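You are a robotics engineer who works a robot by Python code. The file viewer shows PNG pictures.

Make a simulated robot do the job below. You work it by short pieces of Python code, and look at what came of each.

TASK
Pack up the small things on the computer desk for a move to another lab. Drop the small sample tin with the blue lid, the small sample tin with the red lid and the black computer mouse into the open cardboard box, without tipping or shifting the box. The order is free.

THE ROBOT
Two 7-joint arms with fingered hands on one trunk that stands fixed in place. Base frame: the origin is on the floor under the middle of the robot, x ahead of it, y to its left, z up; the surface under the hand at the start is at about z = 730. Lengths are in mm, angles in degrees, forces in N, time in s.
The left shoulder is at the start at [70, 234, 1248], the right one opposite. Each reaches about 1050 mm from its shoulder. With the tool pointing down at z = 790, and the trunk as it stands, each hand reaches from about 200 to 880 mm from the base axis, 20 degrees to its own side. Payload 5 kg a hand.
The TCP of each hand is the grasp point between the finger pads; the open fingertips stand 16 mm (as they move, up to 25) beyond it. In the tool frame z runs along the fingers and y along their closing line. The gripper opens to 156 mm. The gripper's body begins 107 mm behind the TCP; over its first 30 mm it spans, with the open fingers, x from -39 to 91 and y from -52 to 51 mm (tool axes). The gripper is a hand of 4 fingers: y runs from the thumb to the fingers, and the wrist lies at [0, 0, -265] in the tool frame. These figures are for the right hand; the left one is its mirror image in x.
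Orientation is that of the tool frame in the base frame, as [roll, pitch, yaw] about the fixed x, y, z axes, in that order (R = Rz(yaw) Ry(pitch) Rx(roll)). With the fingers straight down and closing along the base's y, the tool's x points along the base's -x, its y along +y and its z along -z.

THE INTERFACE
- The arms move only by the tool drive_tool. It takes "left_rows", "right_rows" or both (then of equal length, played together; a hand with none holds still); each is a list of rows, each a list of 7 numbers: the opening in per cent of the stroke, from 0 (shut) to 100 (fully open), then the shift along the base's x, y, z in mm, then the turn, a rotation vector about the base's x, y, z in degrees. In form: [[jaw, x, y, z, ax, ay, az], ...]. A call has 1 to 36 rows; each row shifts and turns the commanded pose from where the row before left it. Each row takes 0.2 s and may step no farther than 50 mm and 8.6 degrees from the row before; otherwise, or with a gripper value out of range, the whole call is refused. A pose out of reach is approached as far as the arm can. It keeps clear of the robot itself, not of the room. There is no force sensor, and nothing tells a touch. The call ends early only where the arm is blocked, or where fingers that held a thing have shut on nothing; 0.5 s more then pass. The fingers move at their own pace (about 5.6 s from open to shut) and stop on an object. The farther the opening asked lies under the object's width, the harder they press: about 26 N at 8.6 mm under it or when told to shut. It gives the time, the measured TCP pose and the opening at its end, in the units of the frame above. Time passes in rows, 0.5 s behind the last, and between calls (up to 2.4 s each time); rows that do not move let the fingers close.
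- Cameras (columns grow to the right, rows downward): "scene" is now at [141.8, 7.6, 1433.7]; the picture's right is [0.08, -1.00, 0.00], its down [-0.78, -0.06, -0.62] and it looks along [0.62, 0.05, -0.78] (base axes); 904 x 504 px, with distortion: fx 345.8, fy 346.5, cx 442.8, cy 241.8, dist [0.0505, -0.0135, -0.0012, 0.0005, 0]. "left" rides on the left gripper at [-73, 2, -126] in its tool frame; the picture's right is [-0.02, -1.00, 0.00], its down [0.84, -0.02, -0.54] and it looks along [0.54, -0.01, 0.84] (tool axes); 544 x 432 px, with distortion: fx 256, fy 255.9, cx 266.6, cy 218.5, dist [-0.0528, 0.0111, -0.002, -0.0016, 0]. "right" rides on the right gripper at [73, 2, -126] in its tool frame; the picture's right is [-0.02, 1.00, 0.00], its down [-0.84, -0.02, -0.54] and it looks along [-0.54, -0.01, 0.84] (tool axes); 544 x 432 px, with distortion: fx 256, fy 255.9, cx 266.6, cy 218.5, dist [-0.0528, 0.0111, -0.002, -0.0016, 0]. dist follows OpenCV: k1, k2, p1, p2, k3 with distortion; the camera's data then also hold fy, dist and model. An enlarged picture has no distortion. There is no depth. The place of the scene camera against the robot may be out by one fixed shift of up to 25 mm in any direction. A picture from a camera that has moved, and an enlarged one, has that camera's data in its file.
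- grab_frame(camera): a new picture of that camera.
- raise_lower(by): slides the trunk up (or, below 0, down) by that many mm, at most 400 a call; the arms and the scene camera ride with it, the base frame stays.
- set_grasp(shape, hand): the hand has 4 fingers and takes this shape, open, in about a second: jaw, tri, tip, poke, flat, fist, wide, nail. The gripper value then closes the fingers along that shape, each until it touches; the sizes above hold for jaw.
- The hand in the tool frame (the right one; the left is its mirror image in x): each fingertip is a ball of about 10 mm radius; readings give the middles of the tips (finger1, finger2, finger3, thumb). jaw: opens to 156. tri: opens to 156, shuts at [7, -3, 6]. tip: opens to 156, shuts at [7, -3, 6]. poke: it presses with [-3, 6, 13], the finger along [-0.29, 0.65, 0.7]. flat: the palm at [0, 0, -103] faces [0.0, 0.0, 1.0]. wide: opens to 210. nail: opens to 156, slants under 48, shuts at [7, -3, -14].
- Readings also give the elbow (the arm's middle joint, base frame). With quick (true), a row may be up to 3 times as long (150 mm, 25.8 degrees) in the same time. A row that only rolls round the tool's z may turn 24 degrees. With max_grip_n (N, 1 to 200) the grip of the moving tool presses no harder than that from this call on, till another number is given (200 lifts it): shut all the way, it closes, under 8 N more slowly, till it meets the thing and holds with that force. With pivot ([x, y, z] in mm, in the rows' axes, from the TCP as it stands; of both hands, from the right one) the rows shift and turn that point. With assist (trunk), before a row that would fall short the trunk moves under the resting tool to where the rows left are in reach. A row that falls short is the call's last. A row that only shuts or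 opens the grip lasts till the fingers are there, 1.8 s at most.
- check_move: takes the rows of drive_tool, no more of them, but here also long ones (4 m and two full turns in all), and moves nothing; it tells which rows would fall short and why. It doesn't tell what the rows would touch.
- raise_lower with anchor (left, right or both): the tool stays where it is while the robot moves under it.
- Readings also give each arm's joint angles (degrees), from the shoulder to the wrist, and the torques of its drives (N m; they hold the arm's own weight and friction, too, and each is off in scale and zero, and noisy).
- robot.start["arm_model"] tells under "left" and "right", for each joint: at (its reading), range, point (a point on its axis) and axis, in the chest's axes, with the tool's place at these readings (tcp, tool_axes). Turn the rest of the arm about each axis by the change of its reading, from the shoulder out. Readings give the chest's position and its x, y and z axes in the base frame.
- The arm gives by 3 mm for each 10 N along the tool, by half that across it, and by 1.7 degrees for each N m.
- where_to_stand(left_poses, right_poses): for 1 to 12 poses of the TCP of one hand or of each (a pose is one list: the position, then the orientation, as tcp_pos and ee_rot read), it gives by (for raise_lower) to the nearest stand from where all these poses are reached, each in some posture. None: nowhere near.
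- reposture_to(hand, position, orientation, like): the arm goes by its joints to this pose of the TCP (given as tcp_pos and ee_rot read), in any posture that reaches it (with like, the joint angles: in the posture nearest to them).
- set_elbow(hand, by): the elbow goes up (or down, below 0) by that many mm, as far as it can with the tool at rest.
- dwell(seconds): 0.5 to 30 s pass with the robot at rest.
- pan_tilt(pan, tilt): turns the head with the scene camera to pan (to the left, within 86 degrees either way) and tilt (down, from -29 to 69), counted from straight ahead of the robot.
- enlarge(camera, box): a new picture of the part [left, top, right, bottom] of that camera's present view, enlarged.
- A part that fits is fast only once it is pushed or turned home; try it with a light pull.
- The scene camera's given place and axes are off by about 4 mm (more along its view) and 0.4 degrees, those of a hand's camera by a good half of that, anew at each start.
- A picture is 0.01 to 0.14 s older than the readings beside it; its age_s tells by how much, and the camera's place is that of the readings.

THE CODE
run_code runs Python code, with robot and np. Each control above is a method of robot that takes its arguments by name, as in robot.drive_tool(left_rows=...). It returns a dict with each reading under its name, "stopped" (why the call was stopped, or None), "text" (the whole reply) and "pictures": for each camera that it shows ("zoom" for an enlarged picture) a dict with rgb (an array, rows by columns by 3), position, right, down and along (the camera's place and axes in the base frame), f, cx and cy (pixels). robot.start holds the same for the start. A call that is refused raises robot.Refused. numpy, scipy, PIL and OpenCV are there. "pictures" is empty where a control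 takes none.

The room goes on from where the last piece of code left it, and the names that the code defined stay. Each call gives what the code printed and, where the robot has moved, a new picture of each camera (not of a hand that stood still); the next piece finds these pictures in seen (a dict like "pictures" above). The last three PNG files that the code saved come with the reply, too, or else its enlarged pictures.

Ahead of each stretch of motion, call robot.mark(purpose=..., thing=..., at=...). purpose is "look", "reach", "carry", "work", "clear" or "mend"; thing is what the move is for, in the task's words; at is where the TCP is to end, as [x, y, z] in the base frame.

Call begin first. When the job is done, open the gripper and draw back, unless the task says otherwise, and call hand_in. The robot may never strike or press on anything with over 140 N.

Request:
begin()

```text
The code runs in /workdir/runs/start0.
t: 0.0
left_tcp_pos: [469.9, 513.3, 1261.3]
left_ee_rot: [-180.0, 0.0, 179.9]
left_grip_width: 155.8
left_shape: jaw
left_fingertips: [[-22.2, 87.8, 5.9], [22.6, 87.4, 6.4], [22.1, -87.3, 5.5], [-22.1, -87.7, 6.2]]
left_joint angles: [14.5, 121.8, -4.9, 89.9, -58.7, 100.3, -92.7]
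left_joint torques: [9.8, 19.88, 11.97, -8.04, 1.28, 0.12, -0.18]
left_elbow: [55.4, 532.1, 1434.0]
right_tcp_pos: [636.8, -54.1, 1286.1]
right_ee_rot: [-180.0, 0.0, 179.9]
right_grip_width: 156.1
right_shape: jaw
right_fingertips: [[21.8, 86.6, 6.3], [-21.7, 86.3, 5.6], [-22.6, -87.5, 5.6], [22.4, -87.1, 5.4]]
right_joint angles: [109.6, 22.9, -78.3, 62.5, -81.9, 115.2, 133.2]
right_joint torques: [28.57, -0.35, 11.16, -2.2, 0.98, 0.07, -0.07]
right_elbow: [380.6, -339.9, 1365.2]
trunk travel left (down, up): [-634.0, 306.0]
chest position: [0.1, 0.5, 1249.0]
chest axes: [[1.0, 0.0, -0.0001], [0.0, 1.0, -0.0002], [0.0001, 0.0002, 1.0]]
head pan, tilt: [4.6, 51.6]
at 0 s; pictures: scene, right, left
```

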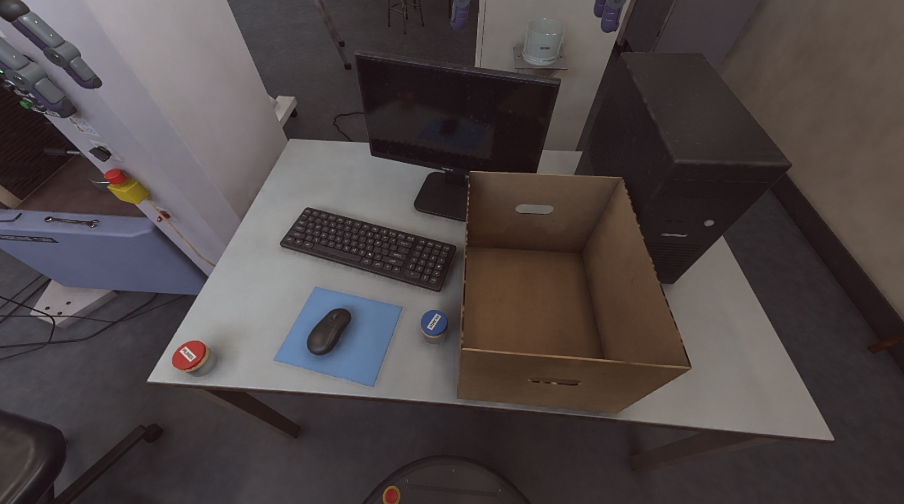

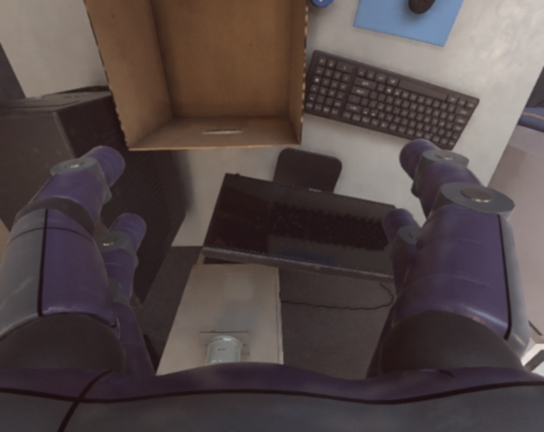

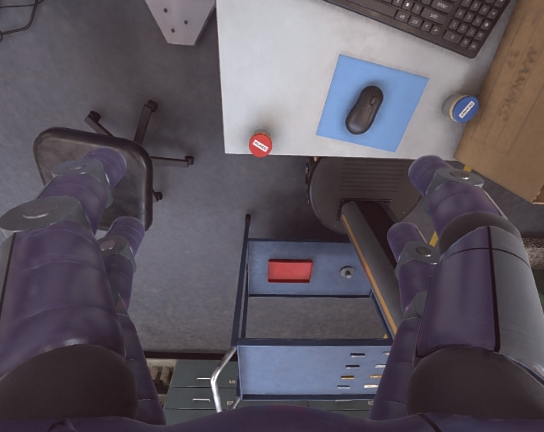

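```python
import cv2, json
from PIL import Image
S=robot.start
print(S.keys())
for k,p in S['pictures'].items():
    print(k,{a:(b if a!='rgb' else b.shape) for a,b in p.items()})
print(json.dumps(S['arm_model'],default=str)[:3000])
z1=robot.enlarge(camera='scene',box=[140,300,260,400])
z2=robot.enlarge(camera='scene',box=[260,270,480,410])
z3=robot.enlarge(camera='scene',box=[420,140,720,440])
for z in (z1,z2,z3):
    print({a:(b if a!='rgb' else b.shape) for a,b in z['pictures']['zoom'].items()})
```

```text
dict_keys(['stopped', 'text', 't', 'left_tcp_pos', 'left_ee_rot', 'left_grip_width', 'left_shape', 'left_fingertips', 'left_joint angles', 'left_joint torques', 'left_elbow', 'right_tcp_pos', 'right_ee_rot', 'right_grip_width', 'right_shape', 'right_fingertips', 'right_joint angles', 'right_joint torques', 'right_elbow', 'trunk travel left (down, up)', 'chest position', 'chest axes', 'head pan, tilt', 'pictures', 'arm_model'])
scene {'position': array([ 141.8,    7.6, 1433.7]), 'right': array([ 8.060e-02, -9.967e-01,  2.000e-04]), 'down': array([-0.7813, -0.0633, -0.621 ]), 'along': array([ 0.619 ,  0.0499, -0.7838]), 'f': 345.8, 'cx': 442.8, 'cy': 241.8, 'fy': 346.5, 'dist': array([ 0.0505, -0.0135, -0.0012,  0.0005,  0.    ]), 'model': 'radial', 'age_s': 0.034, 'rgb': (504, 904, 3)}
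right {'position': array([ 565.5,  -52.4, 1412.5]), 'right': array([2.300e-02, 9.997e-01, 5.000e-04]), 'down': array([ 0.8387, -0.0194,  0.5442]), 'along': array([ 0.5442, -0.0121, -0.8389]), 'f': 256.0, 'cx': 266.6, 'cy': 218.5, 'fy': 255.9, 'dist': array([-0.0528,  0.0111, -0.002 , -0.0016,  0.    ]), 'model': 'radial', 'age_s': 0.04, 'rgb': (432, 544, 3)}
left {'position': array([ 542.7,  515. , 1387.2]), 'right': array([ 0.0237, -0.9997,  0.0021]), 'down': array([-0.8383, -0.0188,  0.5449]), 'along': array([-0.5447, -0.0146, -0.8385]), 'f': 256.0, 'cx': 266.6, 'cy': 218.5, 'fy': 255.9, 'dist': array([-0.0528,  0.0111, -0.002 , -0.0016,  0.    ]), 'model': 'radial', 'age_s': 0.043, 'rgb': (432, 544, 3)}
{"left": {"at": [14.46, 121.82, -4.92, 89.92, -58.75, 100.31, -92.69], "range": [[-66.0, 170.0], [-23.0, 147.0], [-147.0, 147.0], [2.0, 144.0], [-164.0, 164.0], [-115.0, 115.0], [-172.0, 172.0]], "point": [[69.8, 156.8, 0.1], [69.8, 233.4, 0.1], [55.9, 322.9, 54.0], [55.8, 533.4, 185.4], [184.3, 567.6, 226.4], [469.9, 513.2, 277.9], [469.9, 513.2, 222.9]], "axis": [[0.0, -1.0, -0.0002], [0.9683, 0.0, 0.2499], [0.1318, -0.8496, -0.5107], [0.1285, 0.5255, -0.841], [-0.9827, -0.0464, -0.1792], [-0.0472, 0.9989, 0.0], [-0.0003, 0.0, 1.0]], "slides": [false, false, false, false, false, false, false], "tcp": [470.0, 513.2, 13.3], "tool_axes": [[-1.0, -0.0003, -0.0003], [-0.0003, 1.0, 0.0], [0.0003, 0.0, -1.0]]}, "right": {"at": [109.62, 22.95, -78.35, 62.5, -81.92, 115.16, 133.23], "range": [[-66.0, 170.0], [-23.0, 147.0], [-147.0, 147.0], [2.0, 144.0], [-164.0, 164.0], [-115.0, 115.0], [-172.0, 172.0]], "point": [[69.8, -157.2, 0.1], [69.8, -233.8, 0.1], [161.3, -274.9, 32.7], [384.2, -341.2, 119.2], [494.2, -282.4, 180.9], [637.2, -54.8, 303.2], [637.2, -54.8, 248.2]], "axis":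 [[0.0, -1.0, -0.0002], [0.3359, 0.0002, -0.9419], [0.8674, -0.3899, 0.3093], [-0.4032, -0.1861, 0.896], [0.6593, 0.6199, 0.4254], [-0.685, 0.7285, 0.0], [0.0002, 0.0002, -1.0]], "slides": [false, false, false, false, false, false, false], "tcp": [637.2, -54.8, 38.5], "tool_axes": [[-1.0, -0.0002, -0.0002], [-0.0002, 1.0, 0.0002], [0.0002, 0.0002, -1.0]]}}
{'position': array([ 141.8,    7.6, 1433.7]), 'right': array([ 8.060e-02, -9.967e-01,  2.000e-04]), 'down': array([-0.7813, -0.0633, -0.621 ]), 'along': array([ 0.619 ,  0.0499, -0.7838]), 'f': 1780.8, 'cx': 1672.0, 'cy': -292.4, 'age_s': 0.034, 'rgb': (506, 904, 3)}
{'position': array([ 141.8,    7.6, 1433.7]), 'right': array([ 8.060e-02, -9.967e-01,  2.000e-04]), 'down': array([-0.7813, -0.0633, -0.621 ]), 'along': array([ 0.619 ,  0.0499, -0.7838]), 'f': 1266.2, 'cx': 714.6, 'cy': -102.4, 'age_s': 0.034, 'rgb': (506, 904, 3)}
{'position': array([ 141.8,    7.6, 1433.7]), 'right': array([ 8.060e-02, -9.967e-01,  2.000e-04]), 'down': array([-0.7813, -0.0633, -0.621 ]), 'along': array([ 0.619 ,  0.0499, -0.7838]), 'f': 591.0, 'cx': 240.7, 'cy': 172.6, 'age_s': 0.034, 'rgb': (506, 904, 3)}
at 0 s; pictures: 002_zoom.png, 003_zoom.png, 004_zoom.png
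```

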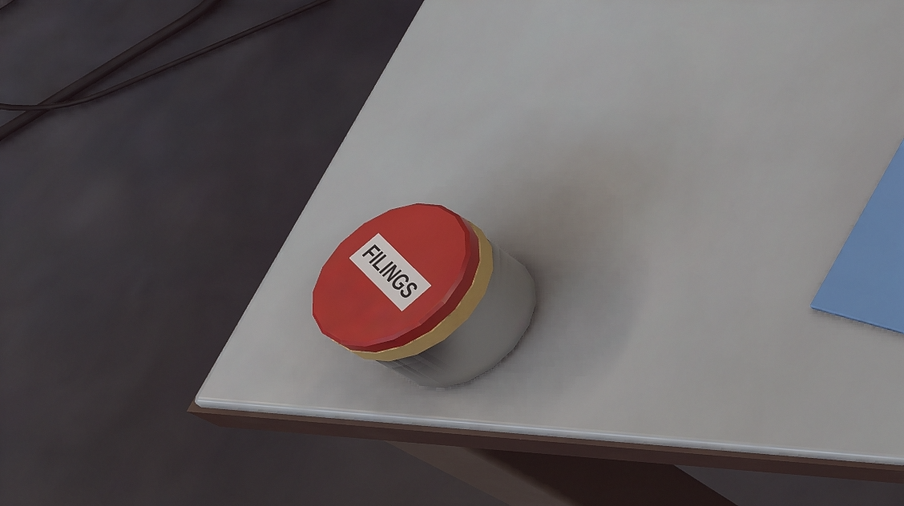

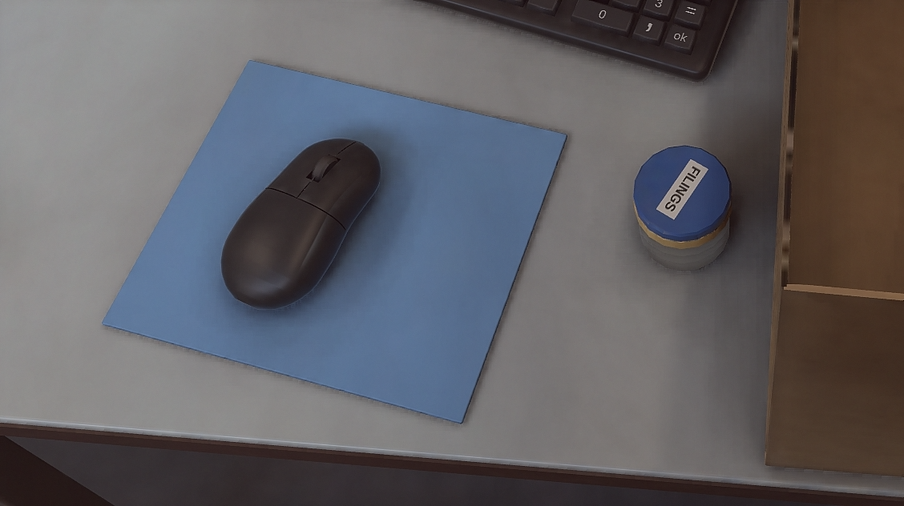

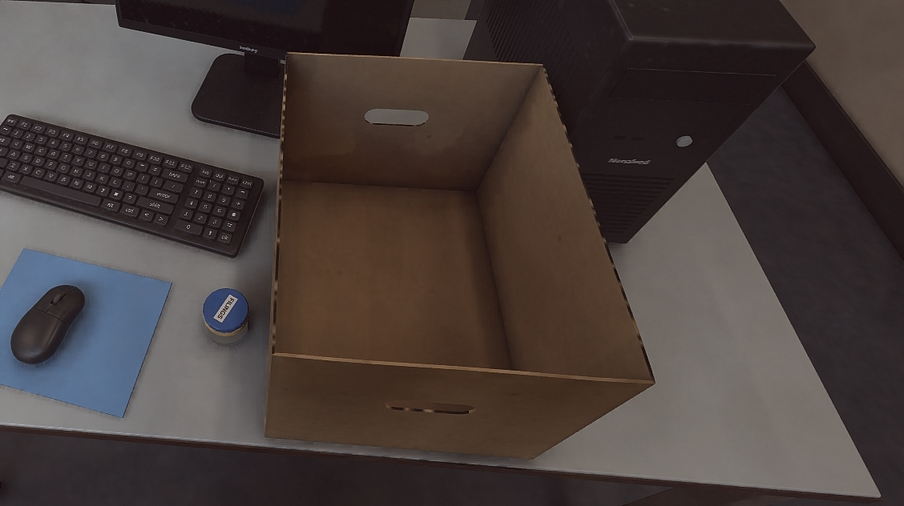

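```python
def ray(p,u,v):
    if 'dist' in p:
        K=np.array([[p['f'],0,p['cx']],[0,p.get('fy',p['f']),p['cy']],[0,0,1]])
        x,y=cv2.undistortPoints(np.array([[[u,v]]],float),K,np.array(p['dist'],float))[0,0]
    else:
        x,y=(u-p['cx'])/p['f'],(v-p['cy'])/p['f']
    d=p['along']+x*p['right']+y*p['down']
    return np.array(p['position'],float),d/np.linalg.norm(d)
def onz(p,u,v,z):
    o,d=ray(p,u,v); return o+d*(z-o[2])/d[2]
def tri(*obs):
    A=np.zeros((3,3));b=np.zeros(3);rs=[]
    for p,u,v in obs:
        o,d=ray(p,u,v);M=np.eye(3)-np.outer(d,d);A+=M;b+=M@o;rs.append((o,M))
    X=np.linalg.solve(A,b)
    return X.round(1),[round(float(np.linalg.norm(M@(X-o))),1) for o,M in rs]
def proj(p,X):
    X=np.atleast_2d(X)-p['position']
    c=np.stack([X@p['right'],X@p['down'],X@p['along']],1)
    K=np.array([[p['f'],0,p['cx']],[0,p.get('fy',p['f']),p['cy']],[0,0,1]])
    return cv2.projectPoints(c,np.zeros(3),np.zeros(3),K,np.array(p.get('dist',np.zeros(5)),float))[0][:,0]
Z1,Z2,Z3=[z['pictures']['zoom'] for z in (z1,z2,z3)]
L1=robot.enlarge(camera='left',box=[210,100,310,180])['pictures']['zoom']
L2=robot.enlarge(camera='left',box=[305,45,445,160])['pictures']['zoom']
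L3=robot.enlarge(camera='left',box=[410,60,544,215])['pictures']['zoom']
for z in (L1,L2,L3): print({a:(b if a!='rgb' else b.shape) for a,b in z.items()})
```

```text
{'position': array([ 542.7,  515. , 1387.2]), 'right': array([ 0.0237, -0.9997,  0.0021]), 'down': array([-0.8383, -0.0188,  0.5449]), 'along': array([-0.5447, -0.0146, -0.8385]), 'f': 1371.4, 'cx': 307.0, 'cy': 641.3, 'age_s': 0.043, 'rgb': (435, 544, 3)}
{'position': array([ 542.7,  515. , 1387.2]), 'right': array([ 0.0237, -0.9997,  0.0021]), 'down': array([-0.8383, -0.0188,  0.5449]), 'along': array([-0.5447, -0.0146, -0.8385]), 'f': 913.6, 'cx': -130.1, 'cy': 644.5, 'age_s': 0.043, 'rgb': (435, 544, 3)}
{'position': array([ 542.7,  515. , 1387.2]), 'right': array([ 0.0237, -0.9997,  0.0021]), 'down': array([-0.8383, -0.0188,  0.5449]), 'along': array([-0.5447, -0.0146, -0.8385]), 'f': 676.5, 'cx': -251.2, 'cy': 443.0, 'age_s': 0.043, 'rgb': (435, 544, 3)}
at 0 s; pictures: 005_zoom.png, 006_zoom.png, 007_zoom.png
```

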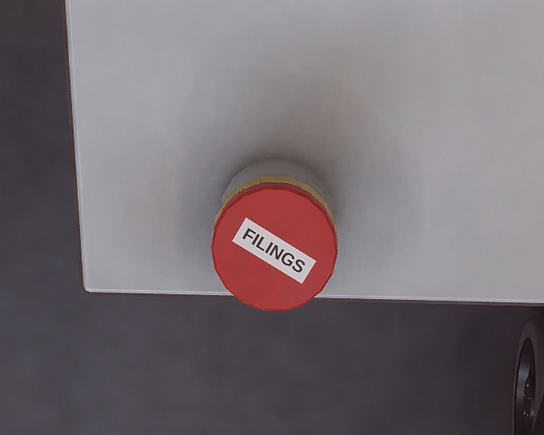

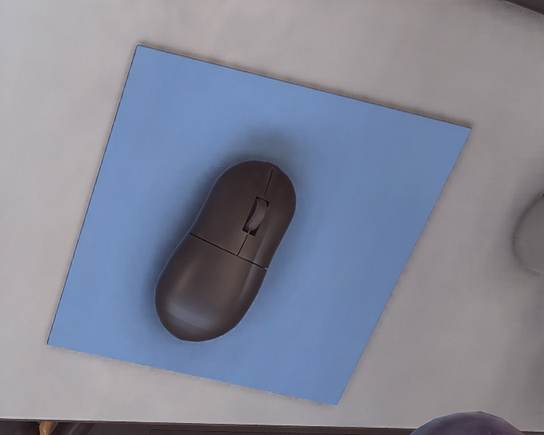

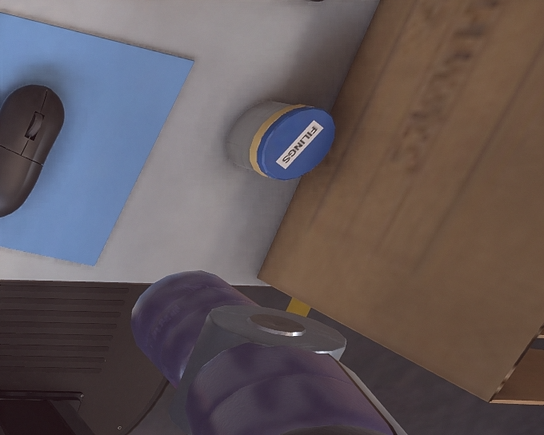

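```python
SC=S['pictures']['scene'];LC=S['pictures']['left'];RC=S['pictures']['right']
print('red top',tri((Z1,390,272),(L1,274.5,251)))
print('table corner',tri((Z1,196,402),(L1,86,291)))
print('pad',tri((Z2,250,60),(L2,137,45)),tri((Z2,567,135),(L2,471,128)),tri((Z2,462,422),(L2,336,404)),tri((Z2,103,323),(L2,48,344)))
print('blue top',tri((Z2,682,189),(L3,299.5,144.5)))
print('wheel',tri((Z2,324,166),(L2,257,216)))
print('mouse seam',tri((Z2,298,196),(L2,238,255)))
print('box bottom near left',tri((Z2,766,464),(L3,258,277)))
print('box top near left',tri((Z2,785,287),(L3,490,401)))
for z in (730,):
  print('scene on z',z,[onz(Z2,*q,z).round(1) for q in [(250,60),(567,135),(462,422),(103,323),(766,464)]])
  print('left on z',z,[onz(L2,*q,z).round(1) for q in [(137,45),(471,128),(336,404),(48,344)]],onz(L3,258,277,z))
R1=robot.enlarge(camera='right',box=[80,0,330,190])['pictures']['zoom']
R2=robot.enlarge(camera='right',box=[280,0,480,160])['pictures']['zoom']
```

```text
red top (array([353.4, 521.6, 763.3]), [3.9, 3.9])
table corner (array([314.1, 616.8, 705.3]), [5.5, 5.5])
pad (array([550.1, 348.4, 712.2]), [0.5, 0.5]) (array([510. , 129.6, 719.3]), [0.7, 0.7]) (array([331.9, 160.9, 720.7]), [1.5, 1.5]) (array([370. , 379. , 714.5]), [2.6, 2.6])
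blue top (array([453.5,  50.2, 775.4]), [1.3, 1.3])
wheel (array([460.9, 264.6, 750.8]), [0.7, 0.7])
mouse seam (array([438.6, 272.7, 755.7]), [1.0, 1.0])
box bottom near left (array([323.8,  -5. , 725.4]), [0.1, 0.1])
box top near left (array([322.3,  -5. , 978. ]), [1.5, 1.5])
scene on z 730 [array([540.5, 339.7, 730. ]), array([503.8, 128.1, 730. ]), array([330.6, 158. , 730. ]), array([367. , 369.2, 730. ]), array([322.6,  -4.9, 730. ])]
left on z 730 [array([549.5, 353.1, 730. ]), array([511. , 135.2, 730. ]), array([333.7, 166.8, 730. ]), array([371.9, 383.7, 730. ])] [325.24746828  -1.25161954 730.        ]
at 0 s; pictures: 008_zoom.png, 009_zoom.png
```

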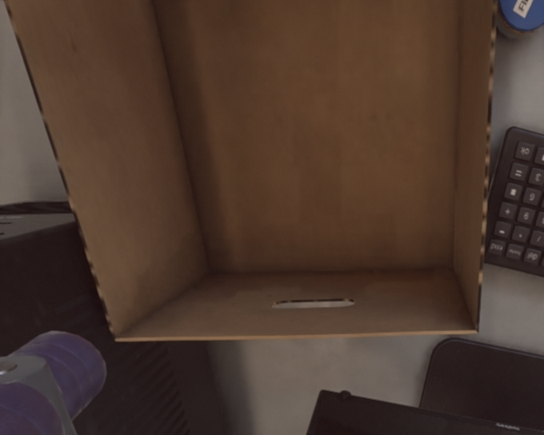

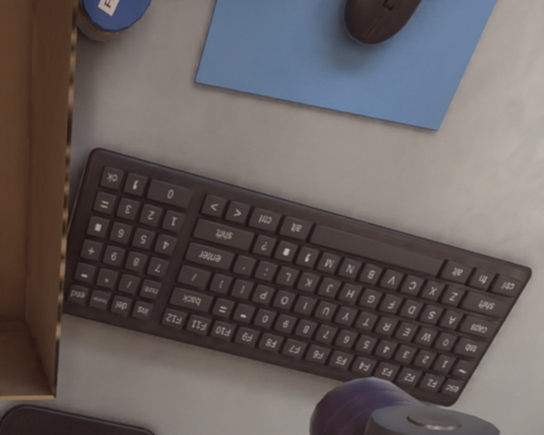

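```python
from scipy.optimize import least_squares
from scipy.spatial.transform import Rotation as Rot
def adj(p,c):
    q=dict(p);R=Rot.from_rotvec(np.radians(c[3:6])).as_matrix()
    q['position']=p['position']+c[:3]
    for k in('right','down','along'):q[k]=R@p[k]
    return q
pts={
'red':([('s',Z1,390,272),('l',L1,274.5,251)],None),
'tc':([('s',Z1,196,402),('l',L1,86,291)],-1),
'p1':([('s',Z2,250,60),('l',L2,137,45),('r',R2,437,130)],2),
'p2':([('s',Z2,567,135),('l',L2,471,128),('r',R2,196,82)],2),
'p3':([('s',Z2,462,422),('l',L2,336,404)],2),
'p4':([('s',Z2,103,323),('l',L2,48,344)],2),
'blue':([('s',Z2,682,189),('l',L3,299.5,144.5)],None),
'wheel':([('s',Z2,324,166),('l',L2,257,216)],None),
'seam':([('s',Z2,298,196),('l',L2,238,255)],None),
'bnl':([('s',Z2,766,464),('l',L3,258,277)],0),
'tnl':([('s',Z2,785,287),('l',L3,490,401)],None),
'tfl':([('s',Z3,287,53),('r',R1,478,333)],None),
'tfr':([('s',Z3,543,65),('r',R1,114,341)],None),
'ifr':([('s',Z3,475,192),('r',R1,210,273)],None),
'bluelab':([('s',Z2,691,159),('l',L3,314,120.5),('r',R2,112,16)],None),
}
names=list(pts)
X0=np.concatenate([np.zeros(18),[730]]+[tri(*[o[1:] for o in pts[n][0]])[0] for n in names])
def res(x):
    C={'s':x[:6],'l':x[6:12],'r':x[12:18]}
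    r=list(x[:3]/14)+list(x[3:6]/.3)+list(x[6:9]/2)+list(x[9:12]/.25)+list(x[12:15]/2)+list(x[15:18]/.25)+[(x[18]-730)/5]
    for i,n in enumerate(names):
        X=x[19+3*i:22+3*i]
        for c,p,u,v in pts[n][0]:
            q=adj(p,C[c]);e=(proj(q,X)[0]-[u,v])
            r+=list(e/1.5)
        if pts[n][1] is not None:r.append((X[2]-x[18]-pts[n][1])/1)
    return np.array(r)
o=least_squares(res,X0);x=o.x
print(o.cost,x[:18].round(2).reshape(3,6),x[18])
for i,n in enumerate(names):print(n,x[19+3*i:22+3*i].round(1))
CS,CL,CR=x[:6],x[6:12],x[12:18]
```

```text
4.094819439108285 [[ 4.550e+00  5.610e+00  1.574e+01  3.100e-01  1.700e-01 -5.000e-02]
 [ 7.000e-02 -7.000e-02 -1.450e+00  1.700e-01 -1.200e-01  7.000e-02]
 [-1.700e-01 -5.000e-02  1.150e+00  9.000e-02 -0.000e+00 -1.000e-02]] 729.8636601919677
red [358.2 525.3 784.1]
tc [319.4 617.8 728.5]
p1 [551.1 355.5 731.7]
p2 [513.1 139.9 732.1]
p3 [337.  170.6 731.8]
p4 [374.6 386.2 732. ]
blue [457.9  60.2 784.6]
wheel [464.4 273.6 766.4]
seam [442.5 281.6 771.1]
bnl [328.9   4.  730.1]
tnl [328.6   3.6 981.9]
tfl [699.    3.9 982.1]
tfr [ 698.1 -293.6  983.5]
ifr [ 694.4 -289.3  738.3]
bluelab [476.5  57.  784.8]
at 0 s; pictures: none, as the robot has not moved
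```

```python
np.set_printoptions(suppress=True,precision=1,linewidth=160)
aS=lambda p:adj(p,CS); aL=lambda p:adj(p,CL); aR=lambda p:adj(p,CR)
# red tin lid
print('red lid',[onz(aL(L1),*q,783) for q in [(211,250),(337,250),(274,311),(274,189)]])
print('blue lid',[onz(aS(Z2),*q,783) for q in [(634,190),(731,192),(682,146),(682,234)]])
# mouse outline
def outline(p,z,seed):
    im=p['rgb'].astype(int)
    m=((im[...,2]-im[...,0])<12)&(im.sum(2)<420)
    m=cv2.morphologyEx(m.astype(np.uint8),cv2.MORPH_CLOSE,np.ones((5,5)))
    n,l=cv2.connectedComponents(m);mm=(l==l[seed[1],seed[0]]).astype(np.uint8)
    c=max(cv2.findContours(mm,cv2.RETR_EXTERNAL,cv2.CHAIN_APPROX_NONE)[0],key=len)[:,0]
    P=np.array([onz(p,u,v,z)[:2] for u,v in c],np.float32)
    return P,cv2.minAreaRect(P)
for z in (742,748,755):
    print(z,outline(aS(Z2),z,(280,240))[1],outline(aL(L2),z,(210,280))[1])
print('box near right top',onz(aS(Z3),655,382,982),'near right bottom',onz(aS(Z3),531,460,730))
print('keyboard',[onz(aS(SC),*q,745) for q in [(280,243),(306,207),(457,246),(441,291)]])
print('monitor top',tri((aS(SC),355,53),(aR(RC),394,281)),tri((aS(SC),561,78),(aR(RC),202,253)))
print('pc top',tri((aS(SC),674,164),(aR(RC),60,107)), onz(aS(SC),673,284,730))
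print('white cabinet',onz(aS(SC),289,140,730))
Image.fromarray(SC['rgb']).resize((1808,1008),Image.LANCZOS).save('sc.png')
a=robot.enlarge(camera='scene',box=[290,295,370,365])
M1=a['pictures']['zoom'];Image.fromarray(M1['rgb']).save('m1.png')
a=robot.enlarge(camera='scene',box=[400,295,470,360])
B1=a['pictures']['zoom'];Image.fromarray(B1['rgb']).save('b1.png')
```

```text
red lid [array([357.8, 553.3, 783. ]), array([359.2, 497.6, 783. ]), array([330.7, 525.1, 783. ]), array([385. , 525.7, 783. ])]
blue lid [array([455.8,  87.5, 783. ]), array([458.8,  32.6, 783. ]), array([485.3,  63. , 783. ]), array([431.7,  57.8, 783. ])]
742 ((441.840576171875, 286.818115234375), (68.21104431152344, 111.40174865722656), 71.56770324707031) ((436.6858215332031, 278.17816162109375), (64.45458984375, 113.215087890625), 68.388427734375)
748 ((439.33441162109375, 284.49755859375), (67.63252258300781, 110.45690155029297), 71.56763458251953) ((437.6745910644531, 280.384765625), (63.853858947753906, 112.1598892211914), 68.38848114013672)
755 ((436.41058349609375, 281.7901916503906), (66.95756530761719, 109.35458374023438), 71.56771087646484) ((438.8281555175781, 282.9592590332031), (63.152976989746094, 110.9288330078125), 68.38859558105469)
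box near right top [ 329.5 -295.5  982. ] near right bottom [ 328.1 -293.8  730. ]
keyboard [array([663.8, 478.2, 745. ]), array([793.9, 453.4, 745. ]), array([688.7,  23.9, 745. ]), array([553.9,  53.9, 745. ])]
monitor top (array([ 982.2,  251.9, 1053.9]), [43.1, 43.1]) (array([ 818.8, -156.2, 1116. ]), [0.0, 0.0])
pc top (array([ 609.8, -307. , 1087.7]), [2.9, 2.9]) [ 625.5 -490.   730. ]
white cabinet [1110.1  619.3  730. ]
at 0 s; pictures: sc.png, m1.png, b1.png
```

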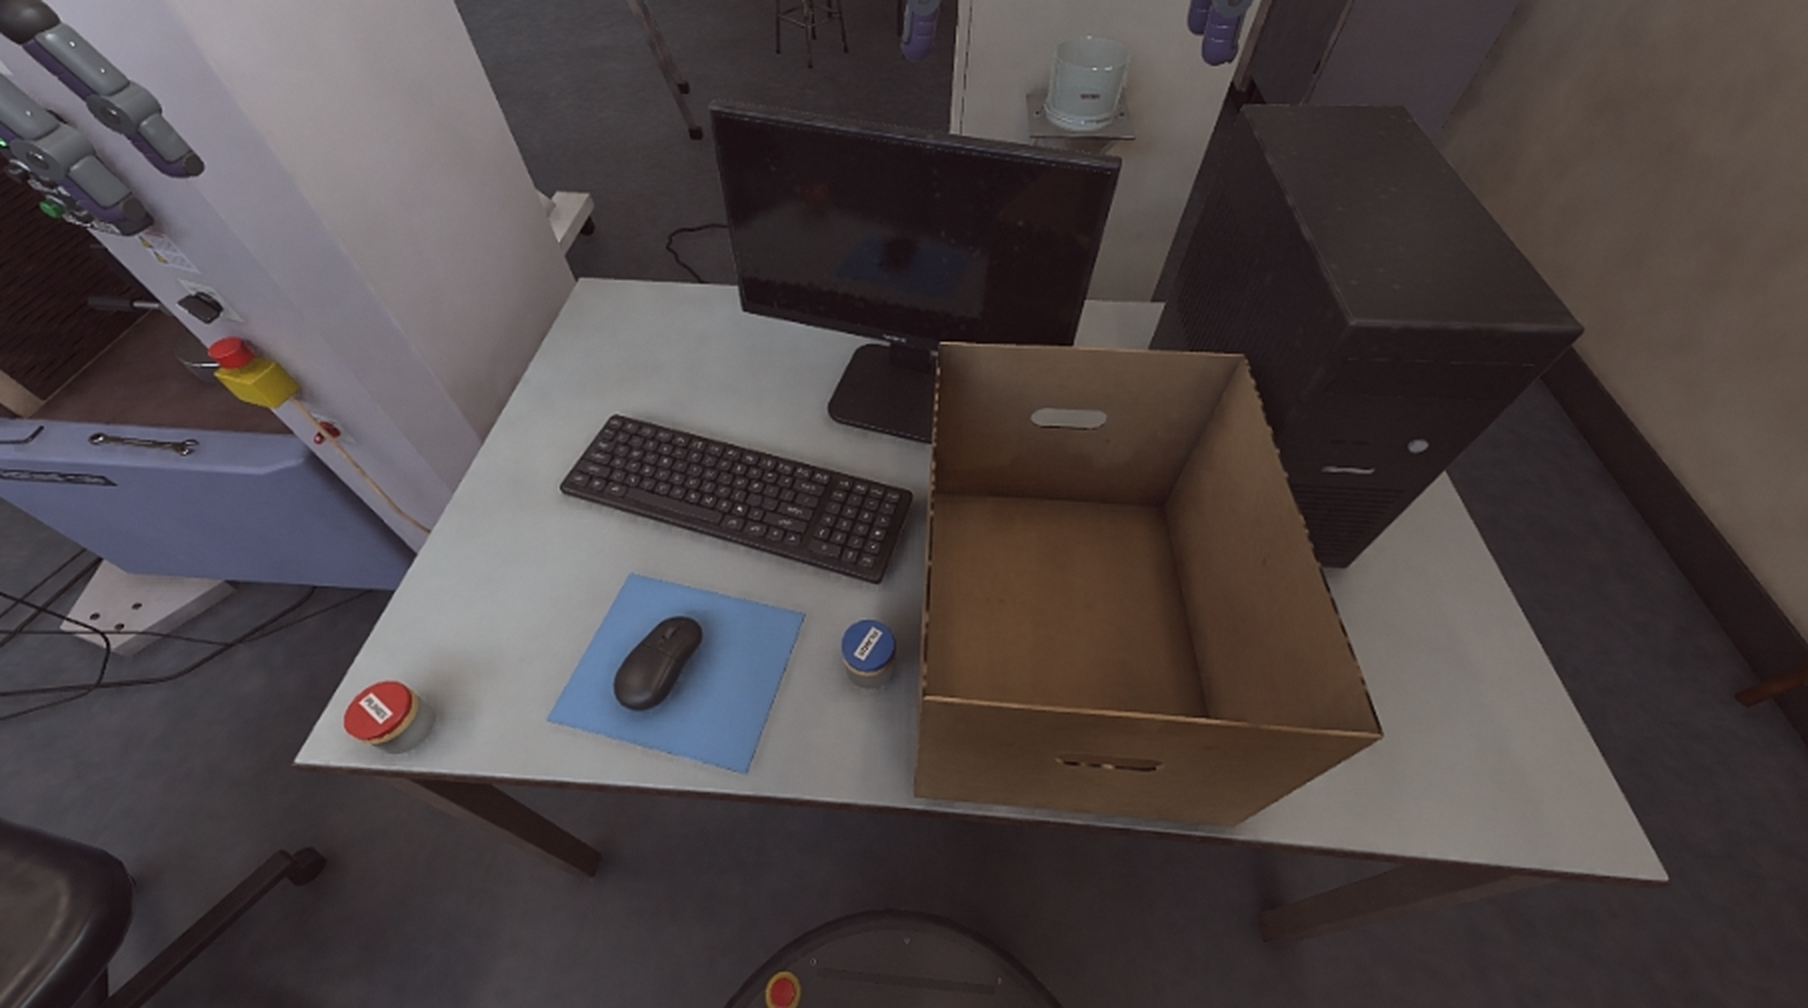

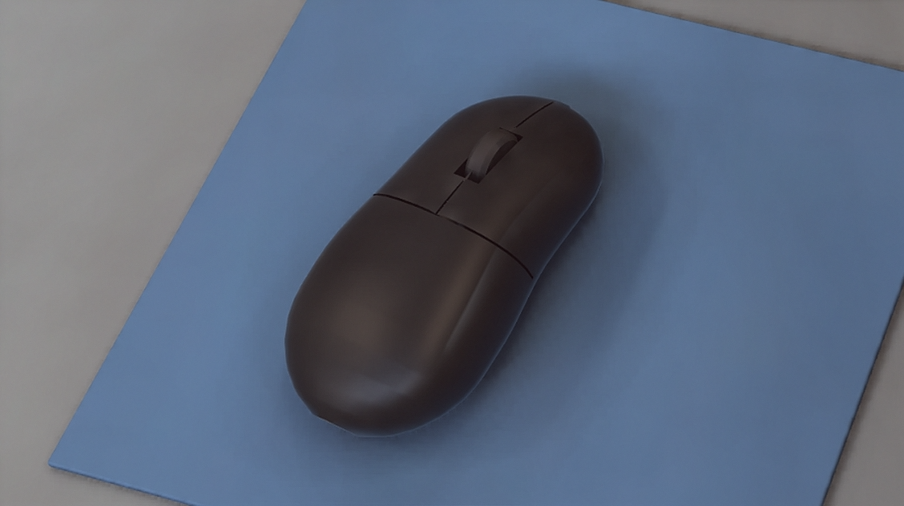

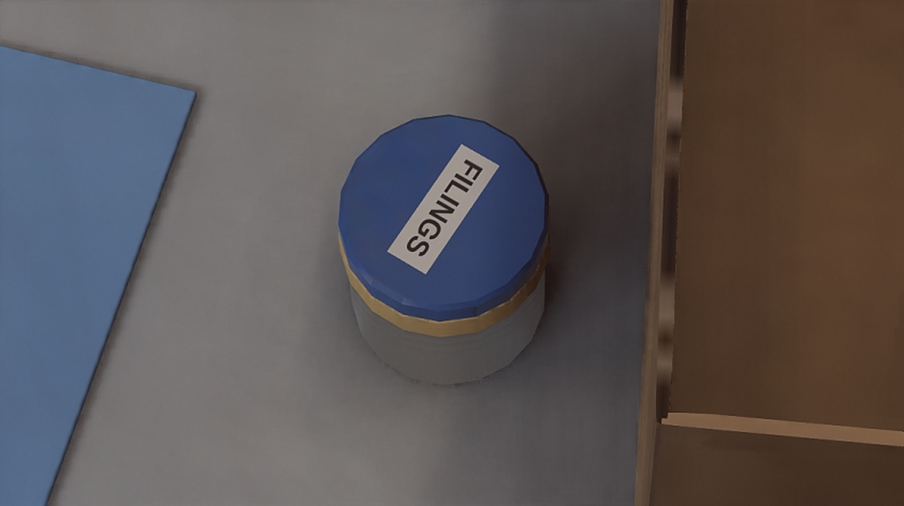

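```python
R0=np.diag([-1.,1,-1])
def ori(yaw=0,tiltx=0):
    return Rot.from_euler('x',tiltx,degrees=True)*Rot.from_euler('z',yaw,degrees=True)*Rot.from_matrix(R0)
def pose(r): return np.array(r['left_tcp_pos'],float),Rot.from_euler('xyz',r['left_ee_rot'],degrees=True)
def curve(W,rad=60):
    W=[np.array(w,float) for w in W];P=[W[0]]
    rads=rad if hasattr(rad,'__len__') else [rad]*(len(W)-2)
    for a,b,c,r in zip(W,W[1:],W[2:],rads):
        la,lc=np.linalg.norm(a-b),np.linalg.norm(c-b)
        p=b+(a-b)/la*min(r,la*.5);q=b+(c-b)/lc*min(r,lc*.5)
        for t in np.linspace(0,1,20):P.append((1-t)**2*p+2*t*(1-t)*b+t*t*q)
    P.append(W[-1]);P=np.array(P)
    s=np.r_[0,np.cumsum(np.linalg.norm(np.diff(P,axis=0),axis=1))]
    return P,s
def mkrows(p0,r0,W,r1,jaw,step=38,rad=60,span=(0,1),n=None):
    P,s=curve([p0]+list(W),rad);L=s[-1]
    rv=(r1*r0.inv()).as_rotvec(degrees=True)
    n=n or max(3,int(np.ceil(L/step))+3)
    while True:
        w=np.minimum(1,np.minimum(np.arange(1,n+1),np.arange(n,0,-1))/4.);u=np.r_[0,np.cumsum(w)]/w.sum()
        Q=np.stack([np.interp(u*L,s,P[:,k]) for k in range(3)],1)
        f=np.clip((u-span[0])/(span[1]-span[0]),0,1)
        if np.diff(f).max()*np.linalg.norm(rv)<=8.3:break
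        n+=1
    J=jaw if callable(jaw) else (lambda q:jaw)
    return [[float(J(Q[i+1]))]+list(map(float,Q[i+1]-Q[i]))+list(map(float,rv*(f[i+1]-f[i]))) for i in range(n)]
def show(r):
    for k in ('stopped','t','left_tcp_pos','left_ee_rot','left_grip_width','left_fingertips','left_joint angles','left_joint torques','left_elbow','right_tcp_pos','chest position'):print(k,r.get(k))
def longrows(p,r,seq):
    out=[]
    for q,o in seq:
        out.append([50.]+list(map(float,np.array(q)-p))+list(map(float,(o*r.inv()).as_rotvec(degrees=True))));p=np.array(q,float);r=o
    return out
p,r=pose(S)
seq=[((358,525,860),ori()),((358,525,761),ori()),((358,525,860),ori()),((410,100,1040),ori()),((410,-146,1040),ori()),((410,-146,768),ori()),((410,-146,1030),ori()),((420,100,1030),ori(-10)),
((438,282,860),ori(-20)),((438,282,758),ori(-20)),((450,130,1040),ori(-10)),((460,-105,1040),ori()),((530,-110,850),ori()),((530,-110,765),ori()),((460,-105,1030),ori()),((458,100,1030),ori(90,-10)),((458,60,762),ori(90,-10)),((458,100,1045),ori(90,-10)),((458,-150,1045),ori(90,-10)),((530,-210,850),ori(90,-10)),((530,-210,768),ori(90,-10))]
print(robot.check_move(left_rows=longrows(p,r,seq))['text'])
print('foot',onz(LC,180,20,0),onz(LC,160,42,0),onz(LC,200,42,0))
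print(ori(90,-10).as_matrix())
```

```text
Traceback (most recent call last):
  File "code6", line 38, in <module>
    print(robot.check_move(left_rows=longrows(p,r,seq))['text'])
          ~~~~~~~~~~~~~~~~^^^^^^^^^^^^^^^^^^^^^^^^^^^^^
Refused: row 17 goes too far
at 0 s; pictures: scene
```

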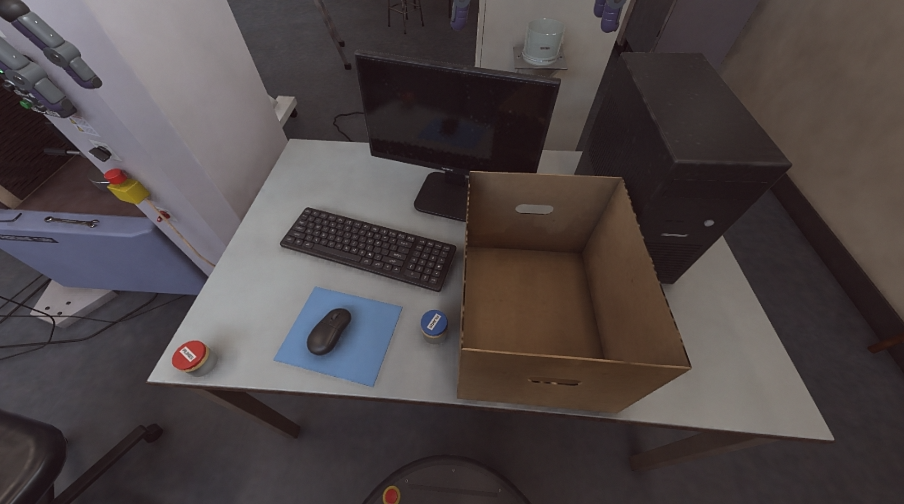

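```python
c=robot.check_move(left_rows=longrows(p,r,seq[:14]));print(c)
print(robot.check_move(left_rows=longrows(p,r,seq[14:]))['text'])
print('foot',onz(LC,180,20,0),onz(LC,160,42,0),onz(LC,200,42,0))
print(ori(90,-10).as_matrix())
```

```text
{'stopped': None, 'text': 'every row is in reach\nleft fingertips at the last pose, as now bent (base frame): [[552.0, -22.0, 759.0], [508.0, -22.0, 759.0], [508.0, -198.0, 759.0], [552.0, -198.0, 759.0]]', 'every row is in reach': '', 'left fingertips at the last pose, as now bent (base frame)': [[552.0, -22.0, 759.0], [508.0, -22.0, 759.0], [508.0, -198.0, 759.0], [552.0, -198.0, 759.0]], 'pictures': {}}
left hand would fall short: row 1, 2, 3, 5, 6, 7 (row 1: joint 1, 2 at its end (1 is at the shoulder); short by 100.0 mm and 0.0 degrees; another posture of the arm reaches the last pose; with assist the robot looks for a place from which the rows are in reach)
left fingertips at the last pose, as now bent (base frame): [[442.0, -189.0, 758.0], [442.0, -233.0, 766.0], [618.0, -232.0, 766.0], [618.0, -189.0, 758.0]]
foot [668.6 893.5   0. ] [585.8 996.7  -0. ] [587.7 814.3   0. ]
[[-0.  -1.  -0. ]
 [-1.   0.  -0.2]
 [ 0.2 -0.  -1. ]]
at 0 s; pictures: scene
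```

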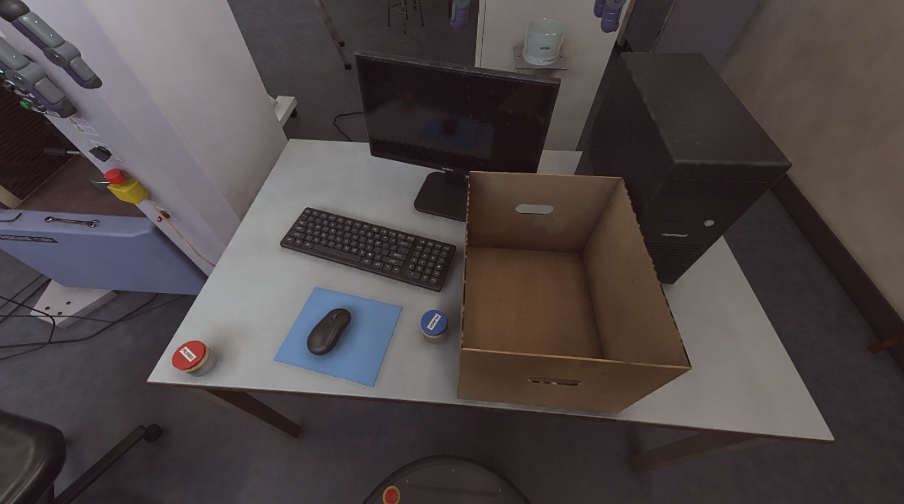

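```python
print(robot.check_move(left_rows=longrows(p,r,[seq[1],seq[3]]+seq[14:]))['text'])
RED=np.array([358.2,525.3])
robot.mark(purpose='reach',thing='small sample tin with the red lid',at=[358,525,761])
rows=mkrows(p,r,[(358.2,525.3,900),(358.2,525.3,840)],ori(),52)
r1=robot.drive_tool(left_rows=rows);show(r1)
```

```text
every row is in reach
left fingertips at the last pose, as now bent (base frame): [[442.0, -189.0, 758.0], [442.0, -233.0, 766.0], [618.0, -232.0, 766.0], [618.0, -189.0, 758.0]]
stopped None
t 3.5
left_tcp_pos [357.7, 525.2, 839.7]
left_ee_rot [-180.0, 0.0, 179.9]
left_grip_width 80.4
left_fingertips [[-21.9, 49.5, 5.8], [21.5, 50.0, 5.6], [22.0, -49.7, 5.8], [-21.9, -50.5, 6.0]]
left_joint angles [30.7, 114.8, -66.2, 113.6, -80.7, 52.4, -89.2]
left_joint torques [4.84, 18.31, 10.48, -3.03, 0.95, 0.12, -0.13]
left_elbow [21.6, 564.7, 1357.7]
right_tcp_pos [636.8, -54.0, 1286.0]
chest position [-0.1, 0.4, 1248.6]
at 4 s; pictures: scene, left
```

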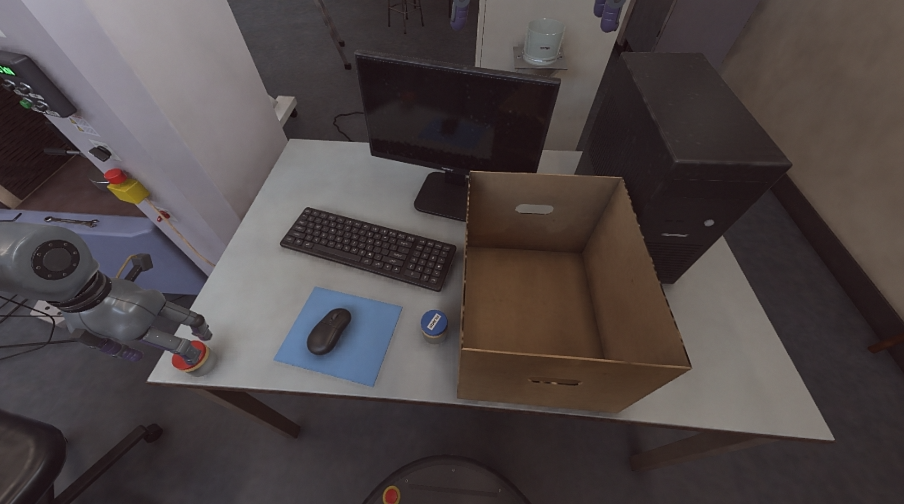

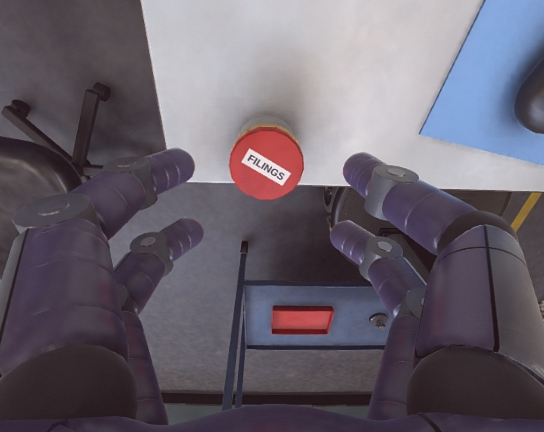

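```python
H1=seen['left'];SC1=seen['scene']
def lidfit(p,col,z):
    im=p['rgb'].astype(int)
    m=((im[...,0]-im[...,1]>60)&(im[...,0]-im[...,2]>50)&(im[...,1]-im[...,2]<25)) if col=='r' else ((im[...,2]-im[...,0]>45)&(im[...,2]-im[...,1]>35))
    return m.astype(np.uint8)
print(tri((aL(H1),267,168.5),(aS(Z1),390,272),(aL(L1),274.5,251)), onz(H1,267,168.5,784),onz(aL(H1),267,168.5,784))
print(onz(aL(H1),420,133,732))
a=robot.enlarge(camera='scene',box=[0,210,260,400]);HZ=a['pictures']['zoom']
im=HZ['rgb'].copy()
p1,o1=pose(r1)
def drawbox(im,cam,p,o,lo,hi,col):
    C=np.array([[x,y,z] for x in (lo[0],hi[0]) for y in (lo[1],hi[1]) for z in (lo[2],hi[2])],float)
    U=proj(cam,p+o.apply(C))
    for i in range(8):
        for b in (1,2,4):
            if not i&b: cv2.line(im,tuple(U[i].round().astype(int)),tuple(U[i|b].round().astype(int)),col,1)
for q in [(0,0,0),(0,0,-107),(0,0,-165),(0,0,-210),(0,0,-265),(-73,2,-126)]+r1['left_fingertips']:
    u=proj(aS(HZ),p1+o1.apply(q))[0];cv2.circle(im,tuple(u.round().astype(int)),3,(0,255,0),-1)
drawbox(im,aS(HZ),p1,o1,(-91,-52,-137),(39,51,-107),(255,255,0))
Image.fromarray(HZ['rgb']).save('h0.png');Image.fromarray(im).save('h1.png')
```

```text
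(array([358.3, 524.6, 784.5]), [0.8, 0.5, 0.6]) [357.1 523.4 784. ] [358.2 523.8 784. ]
[376.3 384.9 732. ]
at 4 s; pictures: h0.png, h1.png
```

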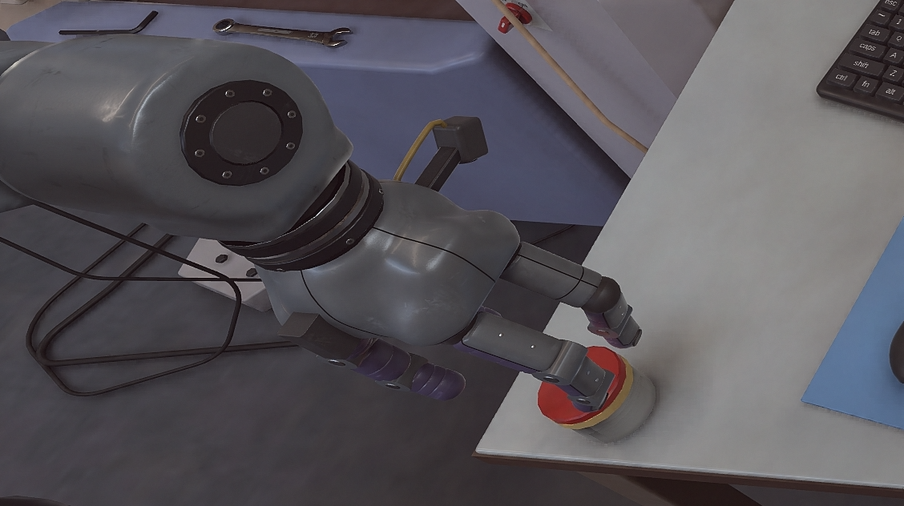

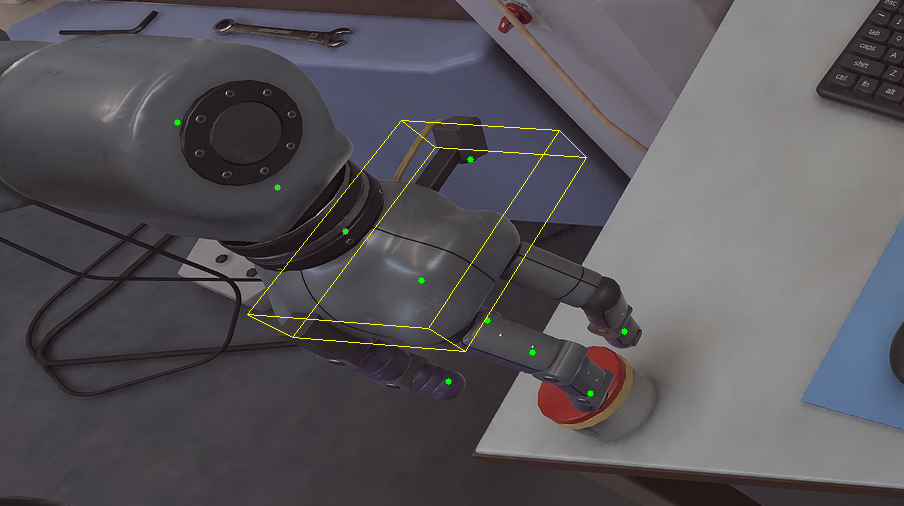

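```python
p,r=pose(r1)
rows=mkrows(p,r,[(357.8,524.2,762)],ori(),52,n=6)+[[0,0,0,0,0,0,0]]
r2=robot.drive_tool(left_rows=rows,max_grip_n=20);show(r2)
```

```text
stopped None
t 7.8
left_tcp_pos [358.1, 525.9, 761.9]
left_ee_rot [-180.0, 0.0, 179.9]
left_grip_width 34.5
left_fingertips [[-22.7, 28.5, 6.1], [22.1, 23.9, 5.5], [22.1, -22.2, 5.6], [-22.1, -25.9, 5.6]]
left_joint angles [26.3, 106.1, -68.5, 107.7, -86.6, 46.8, -86.4]
left_joint torques [6.42, 20.7, 10.2, -1.49, 0.97, 0.04, -0.19]
left_elbow [51.1, 580.7, 1314.9]
right_tcp_pos [637.0, -53.9, 1285.9]
chest position [0.1, 0.5, 1248.6]
at 8 s; pictures: scene, left
```

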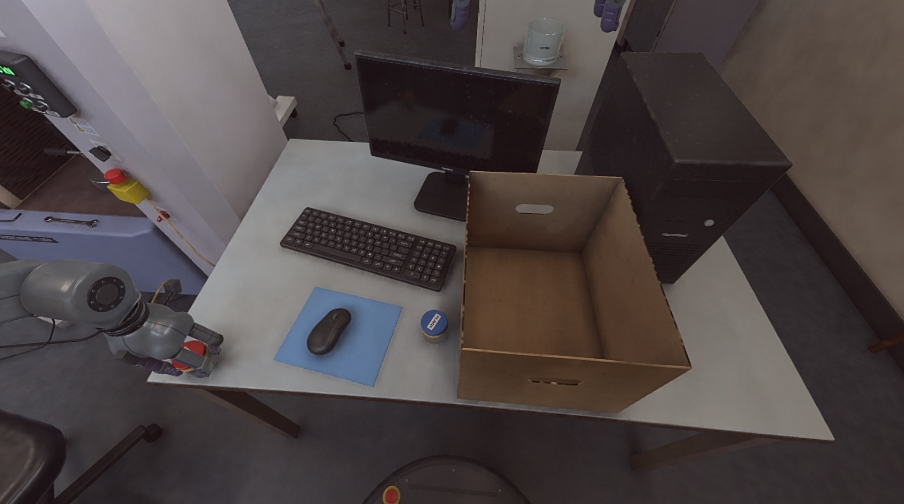

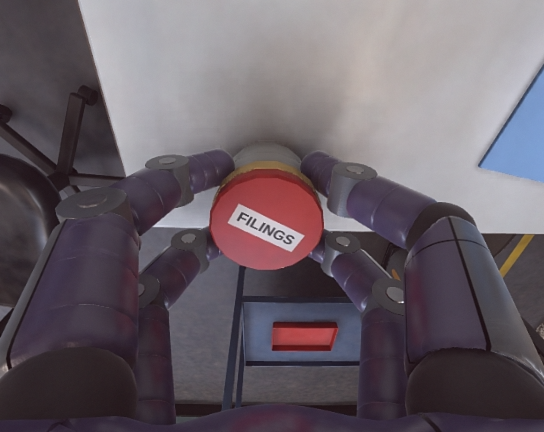

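```python
p,r=pose(r2)
rows=mkrows(p,r,[(358,525,850),(408,150,1052),(412,-146,1052),(412,-146,960)],ori(),0,rad=[45,90,70])
c=robot.check_move(left_rows=rows);print(len(rows),c['text'])
if 'every row' in c['text']:
    robot.mark(purpose='carry',thing='small sample tin with the red lid',at=[412,-146,771])
    r3=robot.drive_tool(left_rows=rows);show(r3)
```

```text
26 every row is in reach
left fingertips at the last pose, as now bent (base frame): [[434.0, -119.0, 955.0], [390.0, -123.0, 956.0], [390.0, -169.0, 956.0], [434.0, -173.0, 955.0]]
stopped None
t 13.4
left_tcp_pos [412.9, -145.8, 957.6]
left_ee_rot [-180.0, 0.0, 179.9]
left_grip_width 34.6
left_fingertips [[-22.7, 28.5, 6.1], [22.4, 23.2, 5.2], [21.7, -20.6, 5.1], [-22.2, -24.2, 5.5]]
left_joint angles [80.5, 12.5, -85.1, 98.7, -98.8, 94.2, -4.4]
left_joint torques [20.86, -1.32, 14.28, 1.32, 1.26, -0.01, -0.24]
left_elbow [414.9, 278.9, 1200.5]
right_tcp_pos [637.2, -54.2, 1285.8]
chest position [0.2, 0.5, 1253.9]
at 13 s; pictures: scene, left
```

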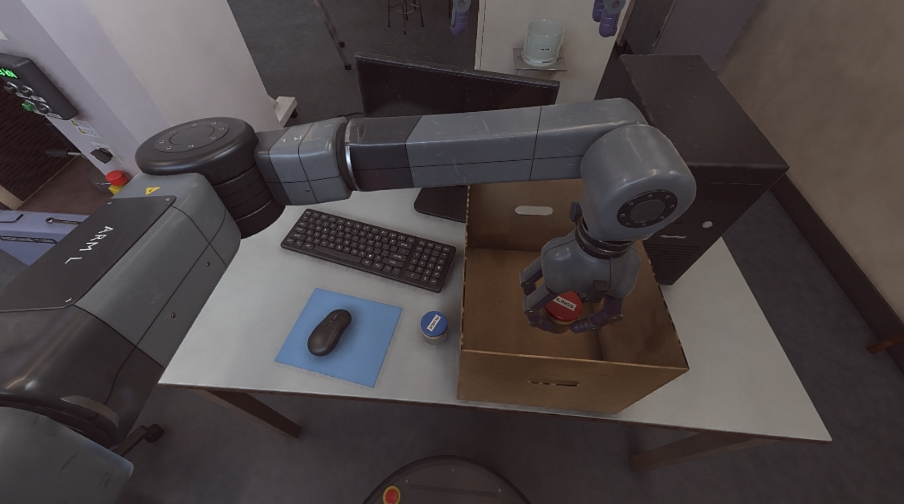

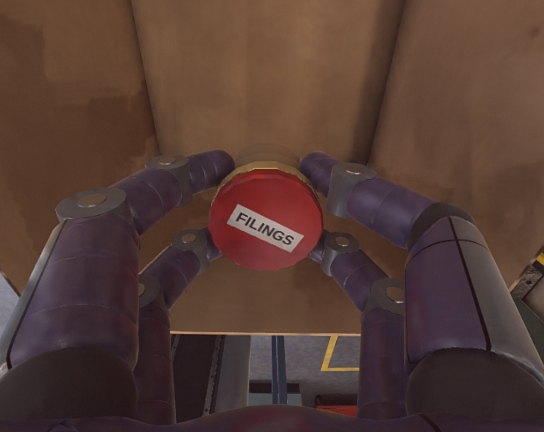

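```python
H3=seen['left']
F=robot.enlarge(camera='left',box=[100,0,440,180])['pictures']['zoom']
g=cv2.GaussianBlur(H3['rgb'].astype(float).sum(2),(0,0),1)
for v in (10,40,80,120):
    ul=int(130+28*v/155);ur=int(408-38*v/165)
    a=ul-10+np.argmin(g[v,ul-10:ul+10]);b=ur-10+np.argmin(g[v,ur-10:ur+10])
    print(v,a,b,[ (z,onz(aL(H3),a,v,z)[1].round(1),onz(aL(H3),b,v,z)[1].round(1)) for z in (730,734,738)])
p,r=pose(r3)
rows=mkrows(p,r,[(412,-146,805)],ori(),0,step=30)
r4=robot.drive_tool(left_rows=rows);show(r4)
```

```text
10 131 401 [(730, np.float64(9.0), np.float64(-289.3)), (734, np.float64(7.2), np.float64(-287.6)), (738, np.float64(5.5), np.float64(-286.0))]
40 137 394 [(730, np.float64(8.6), np.float64(-289.0)), (734, np.float64(6.9), np.float64(-287.3)), (738, np.float64(5.2), np.float64(-285.7))]
80 144 385 [(730, np.float64(9.4), np.float64(-289.0)), (734, np.float64(7.7), np.float64(-287.4)), (738, np.float64(5.9), np.float64(-285.7))]
120 152 376 [(730, np.float64(9.1), np.float64(-289.3)), (734, np.float64(7.3), np.float64(-287.6)), (738, np.float64(5.6), np.float64(-286.0))]
stopped None
t 15.9
left_tcp_pos [410.5, -148.3, 808.6]
left_ee_rot [-180.0, 0.0, -179.5]
left_grip_width 34.6
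left_fingertips [[-21.4, 28.5, 5.2], [22.4, 23.2, 5.2], [21.7, -20.6, 5.1], [-22.2, -24.2, 5.5]]
left_joint angles [71.5, 11.6, -95.0, 93.2, -108.7, 82.6, -5.9]
left_joint torques [20.65, -3.78, 13.83, 3.2, 1.27, 0.01, -0.13]
left_elbow [402.7, 272.3, 1137.5]
right_tcp_pos [637.1, -54.3, 1285.8]
chest position [0.2, 0.4, 1253.9]
at 16 s; pictures: scene, left, 026_zoom.png
```

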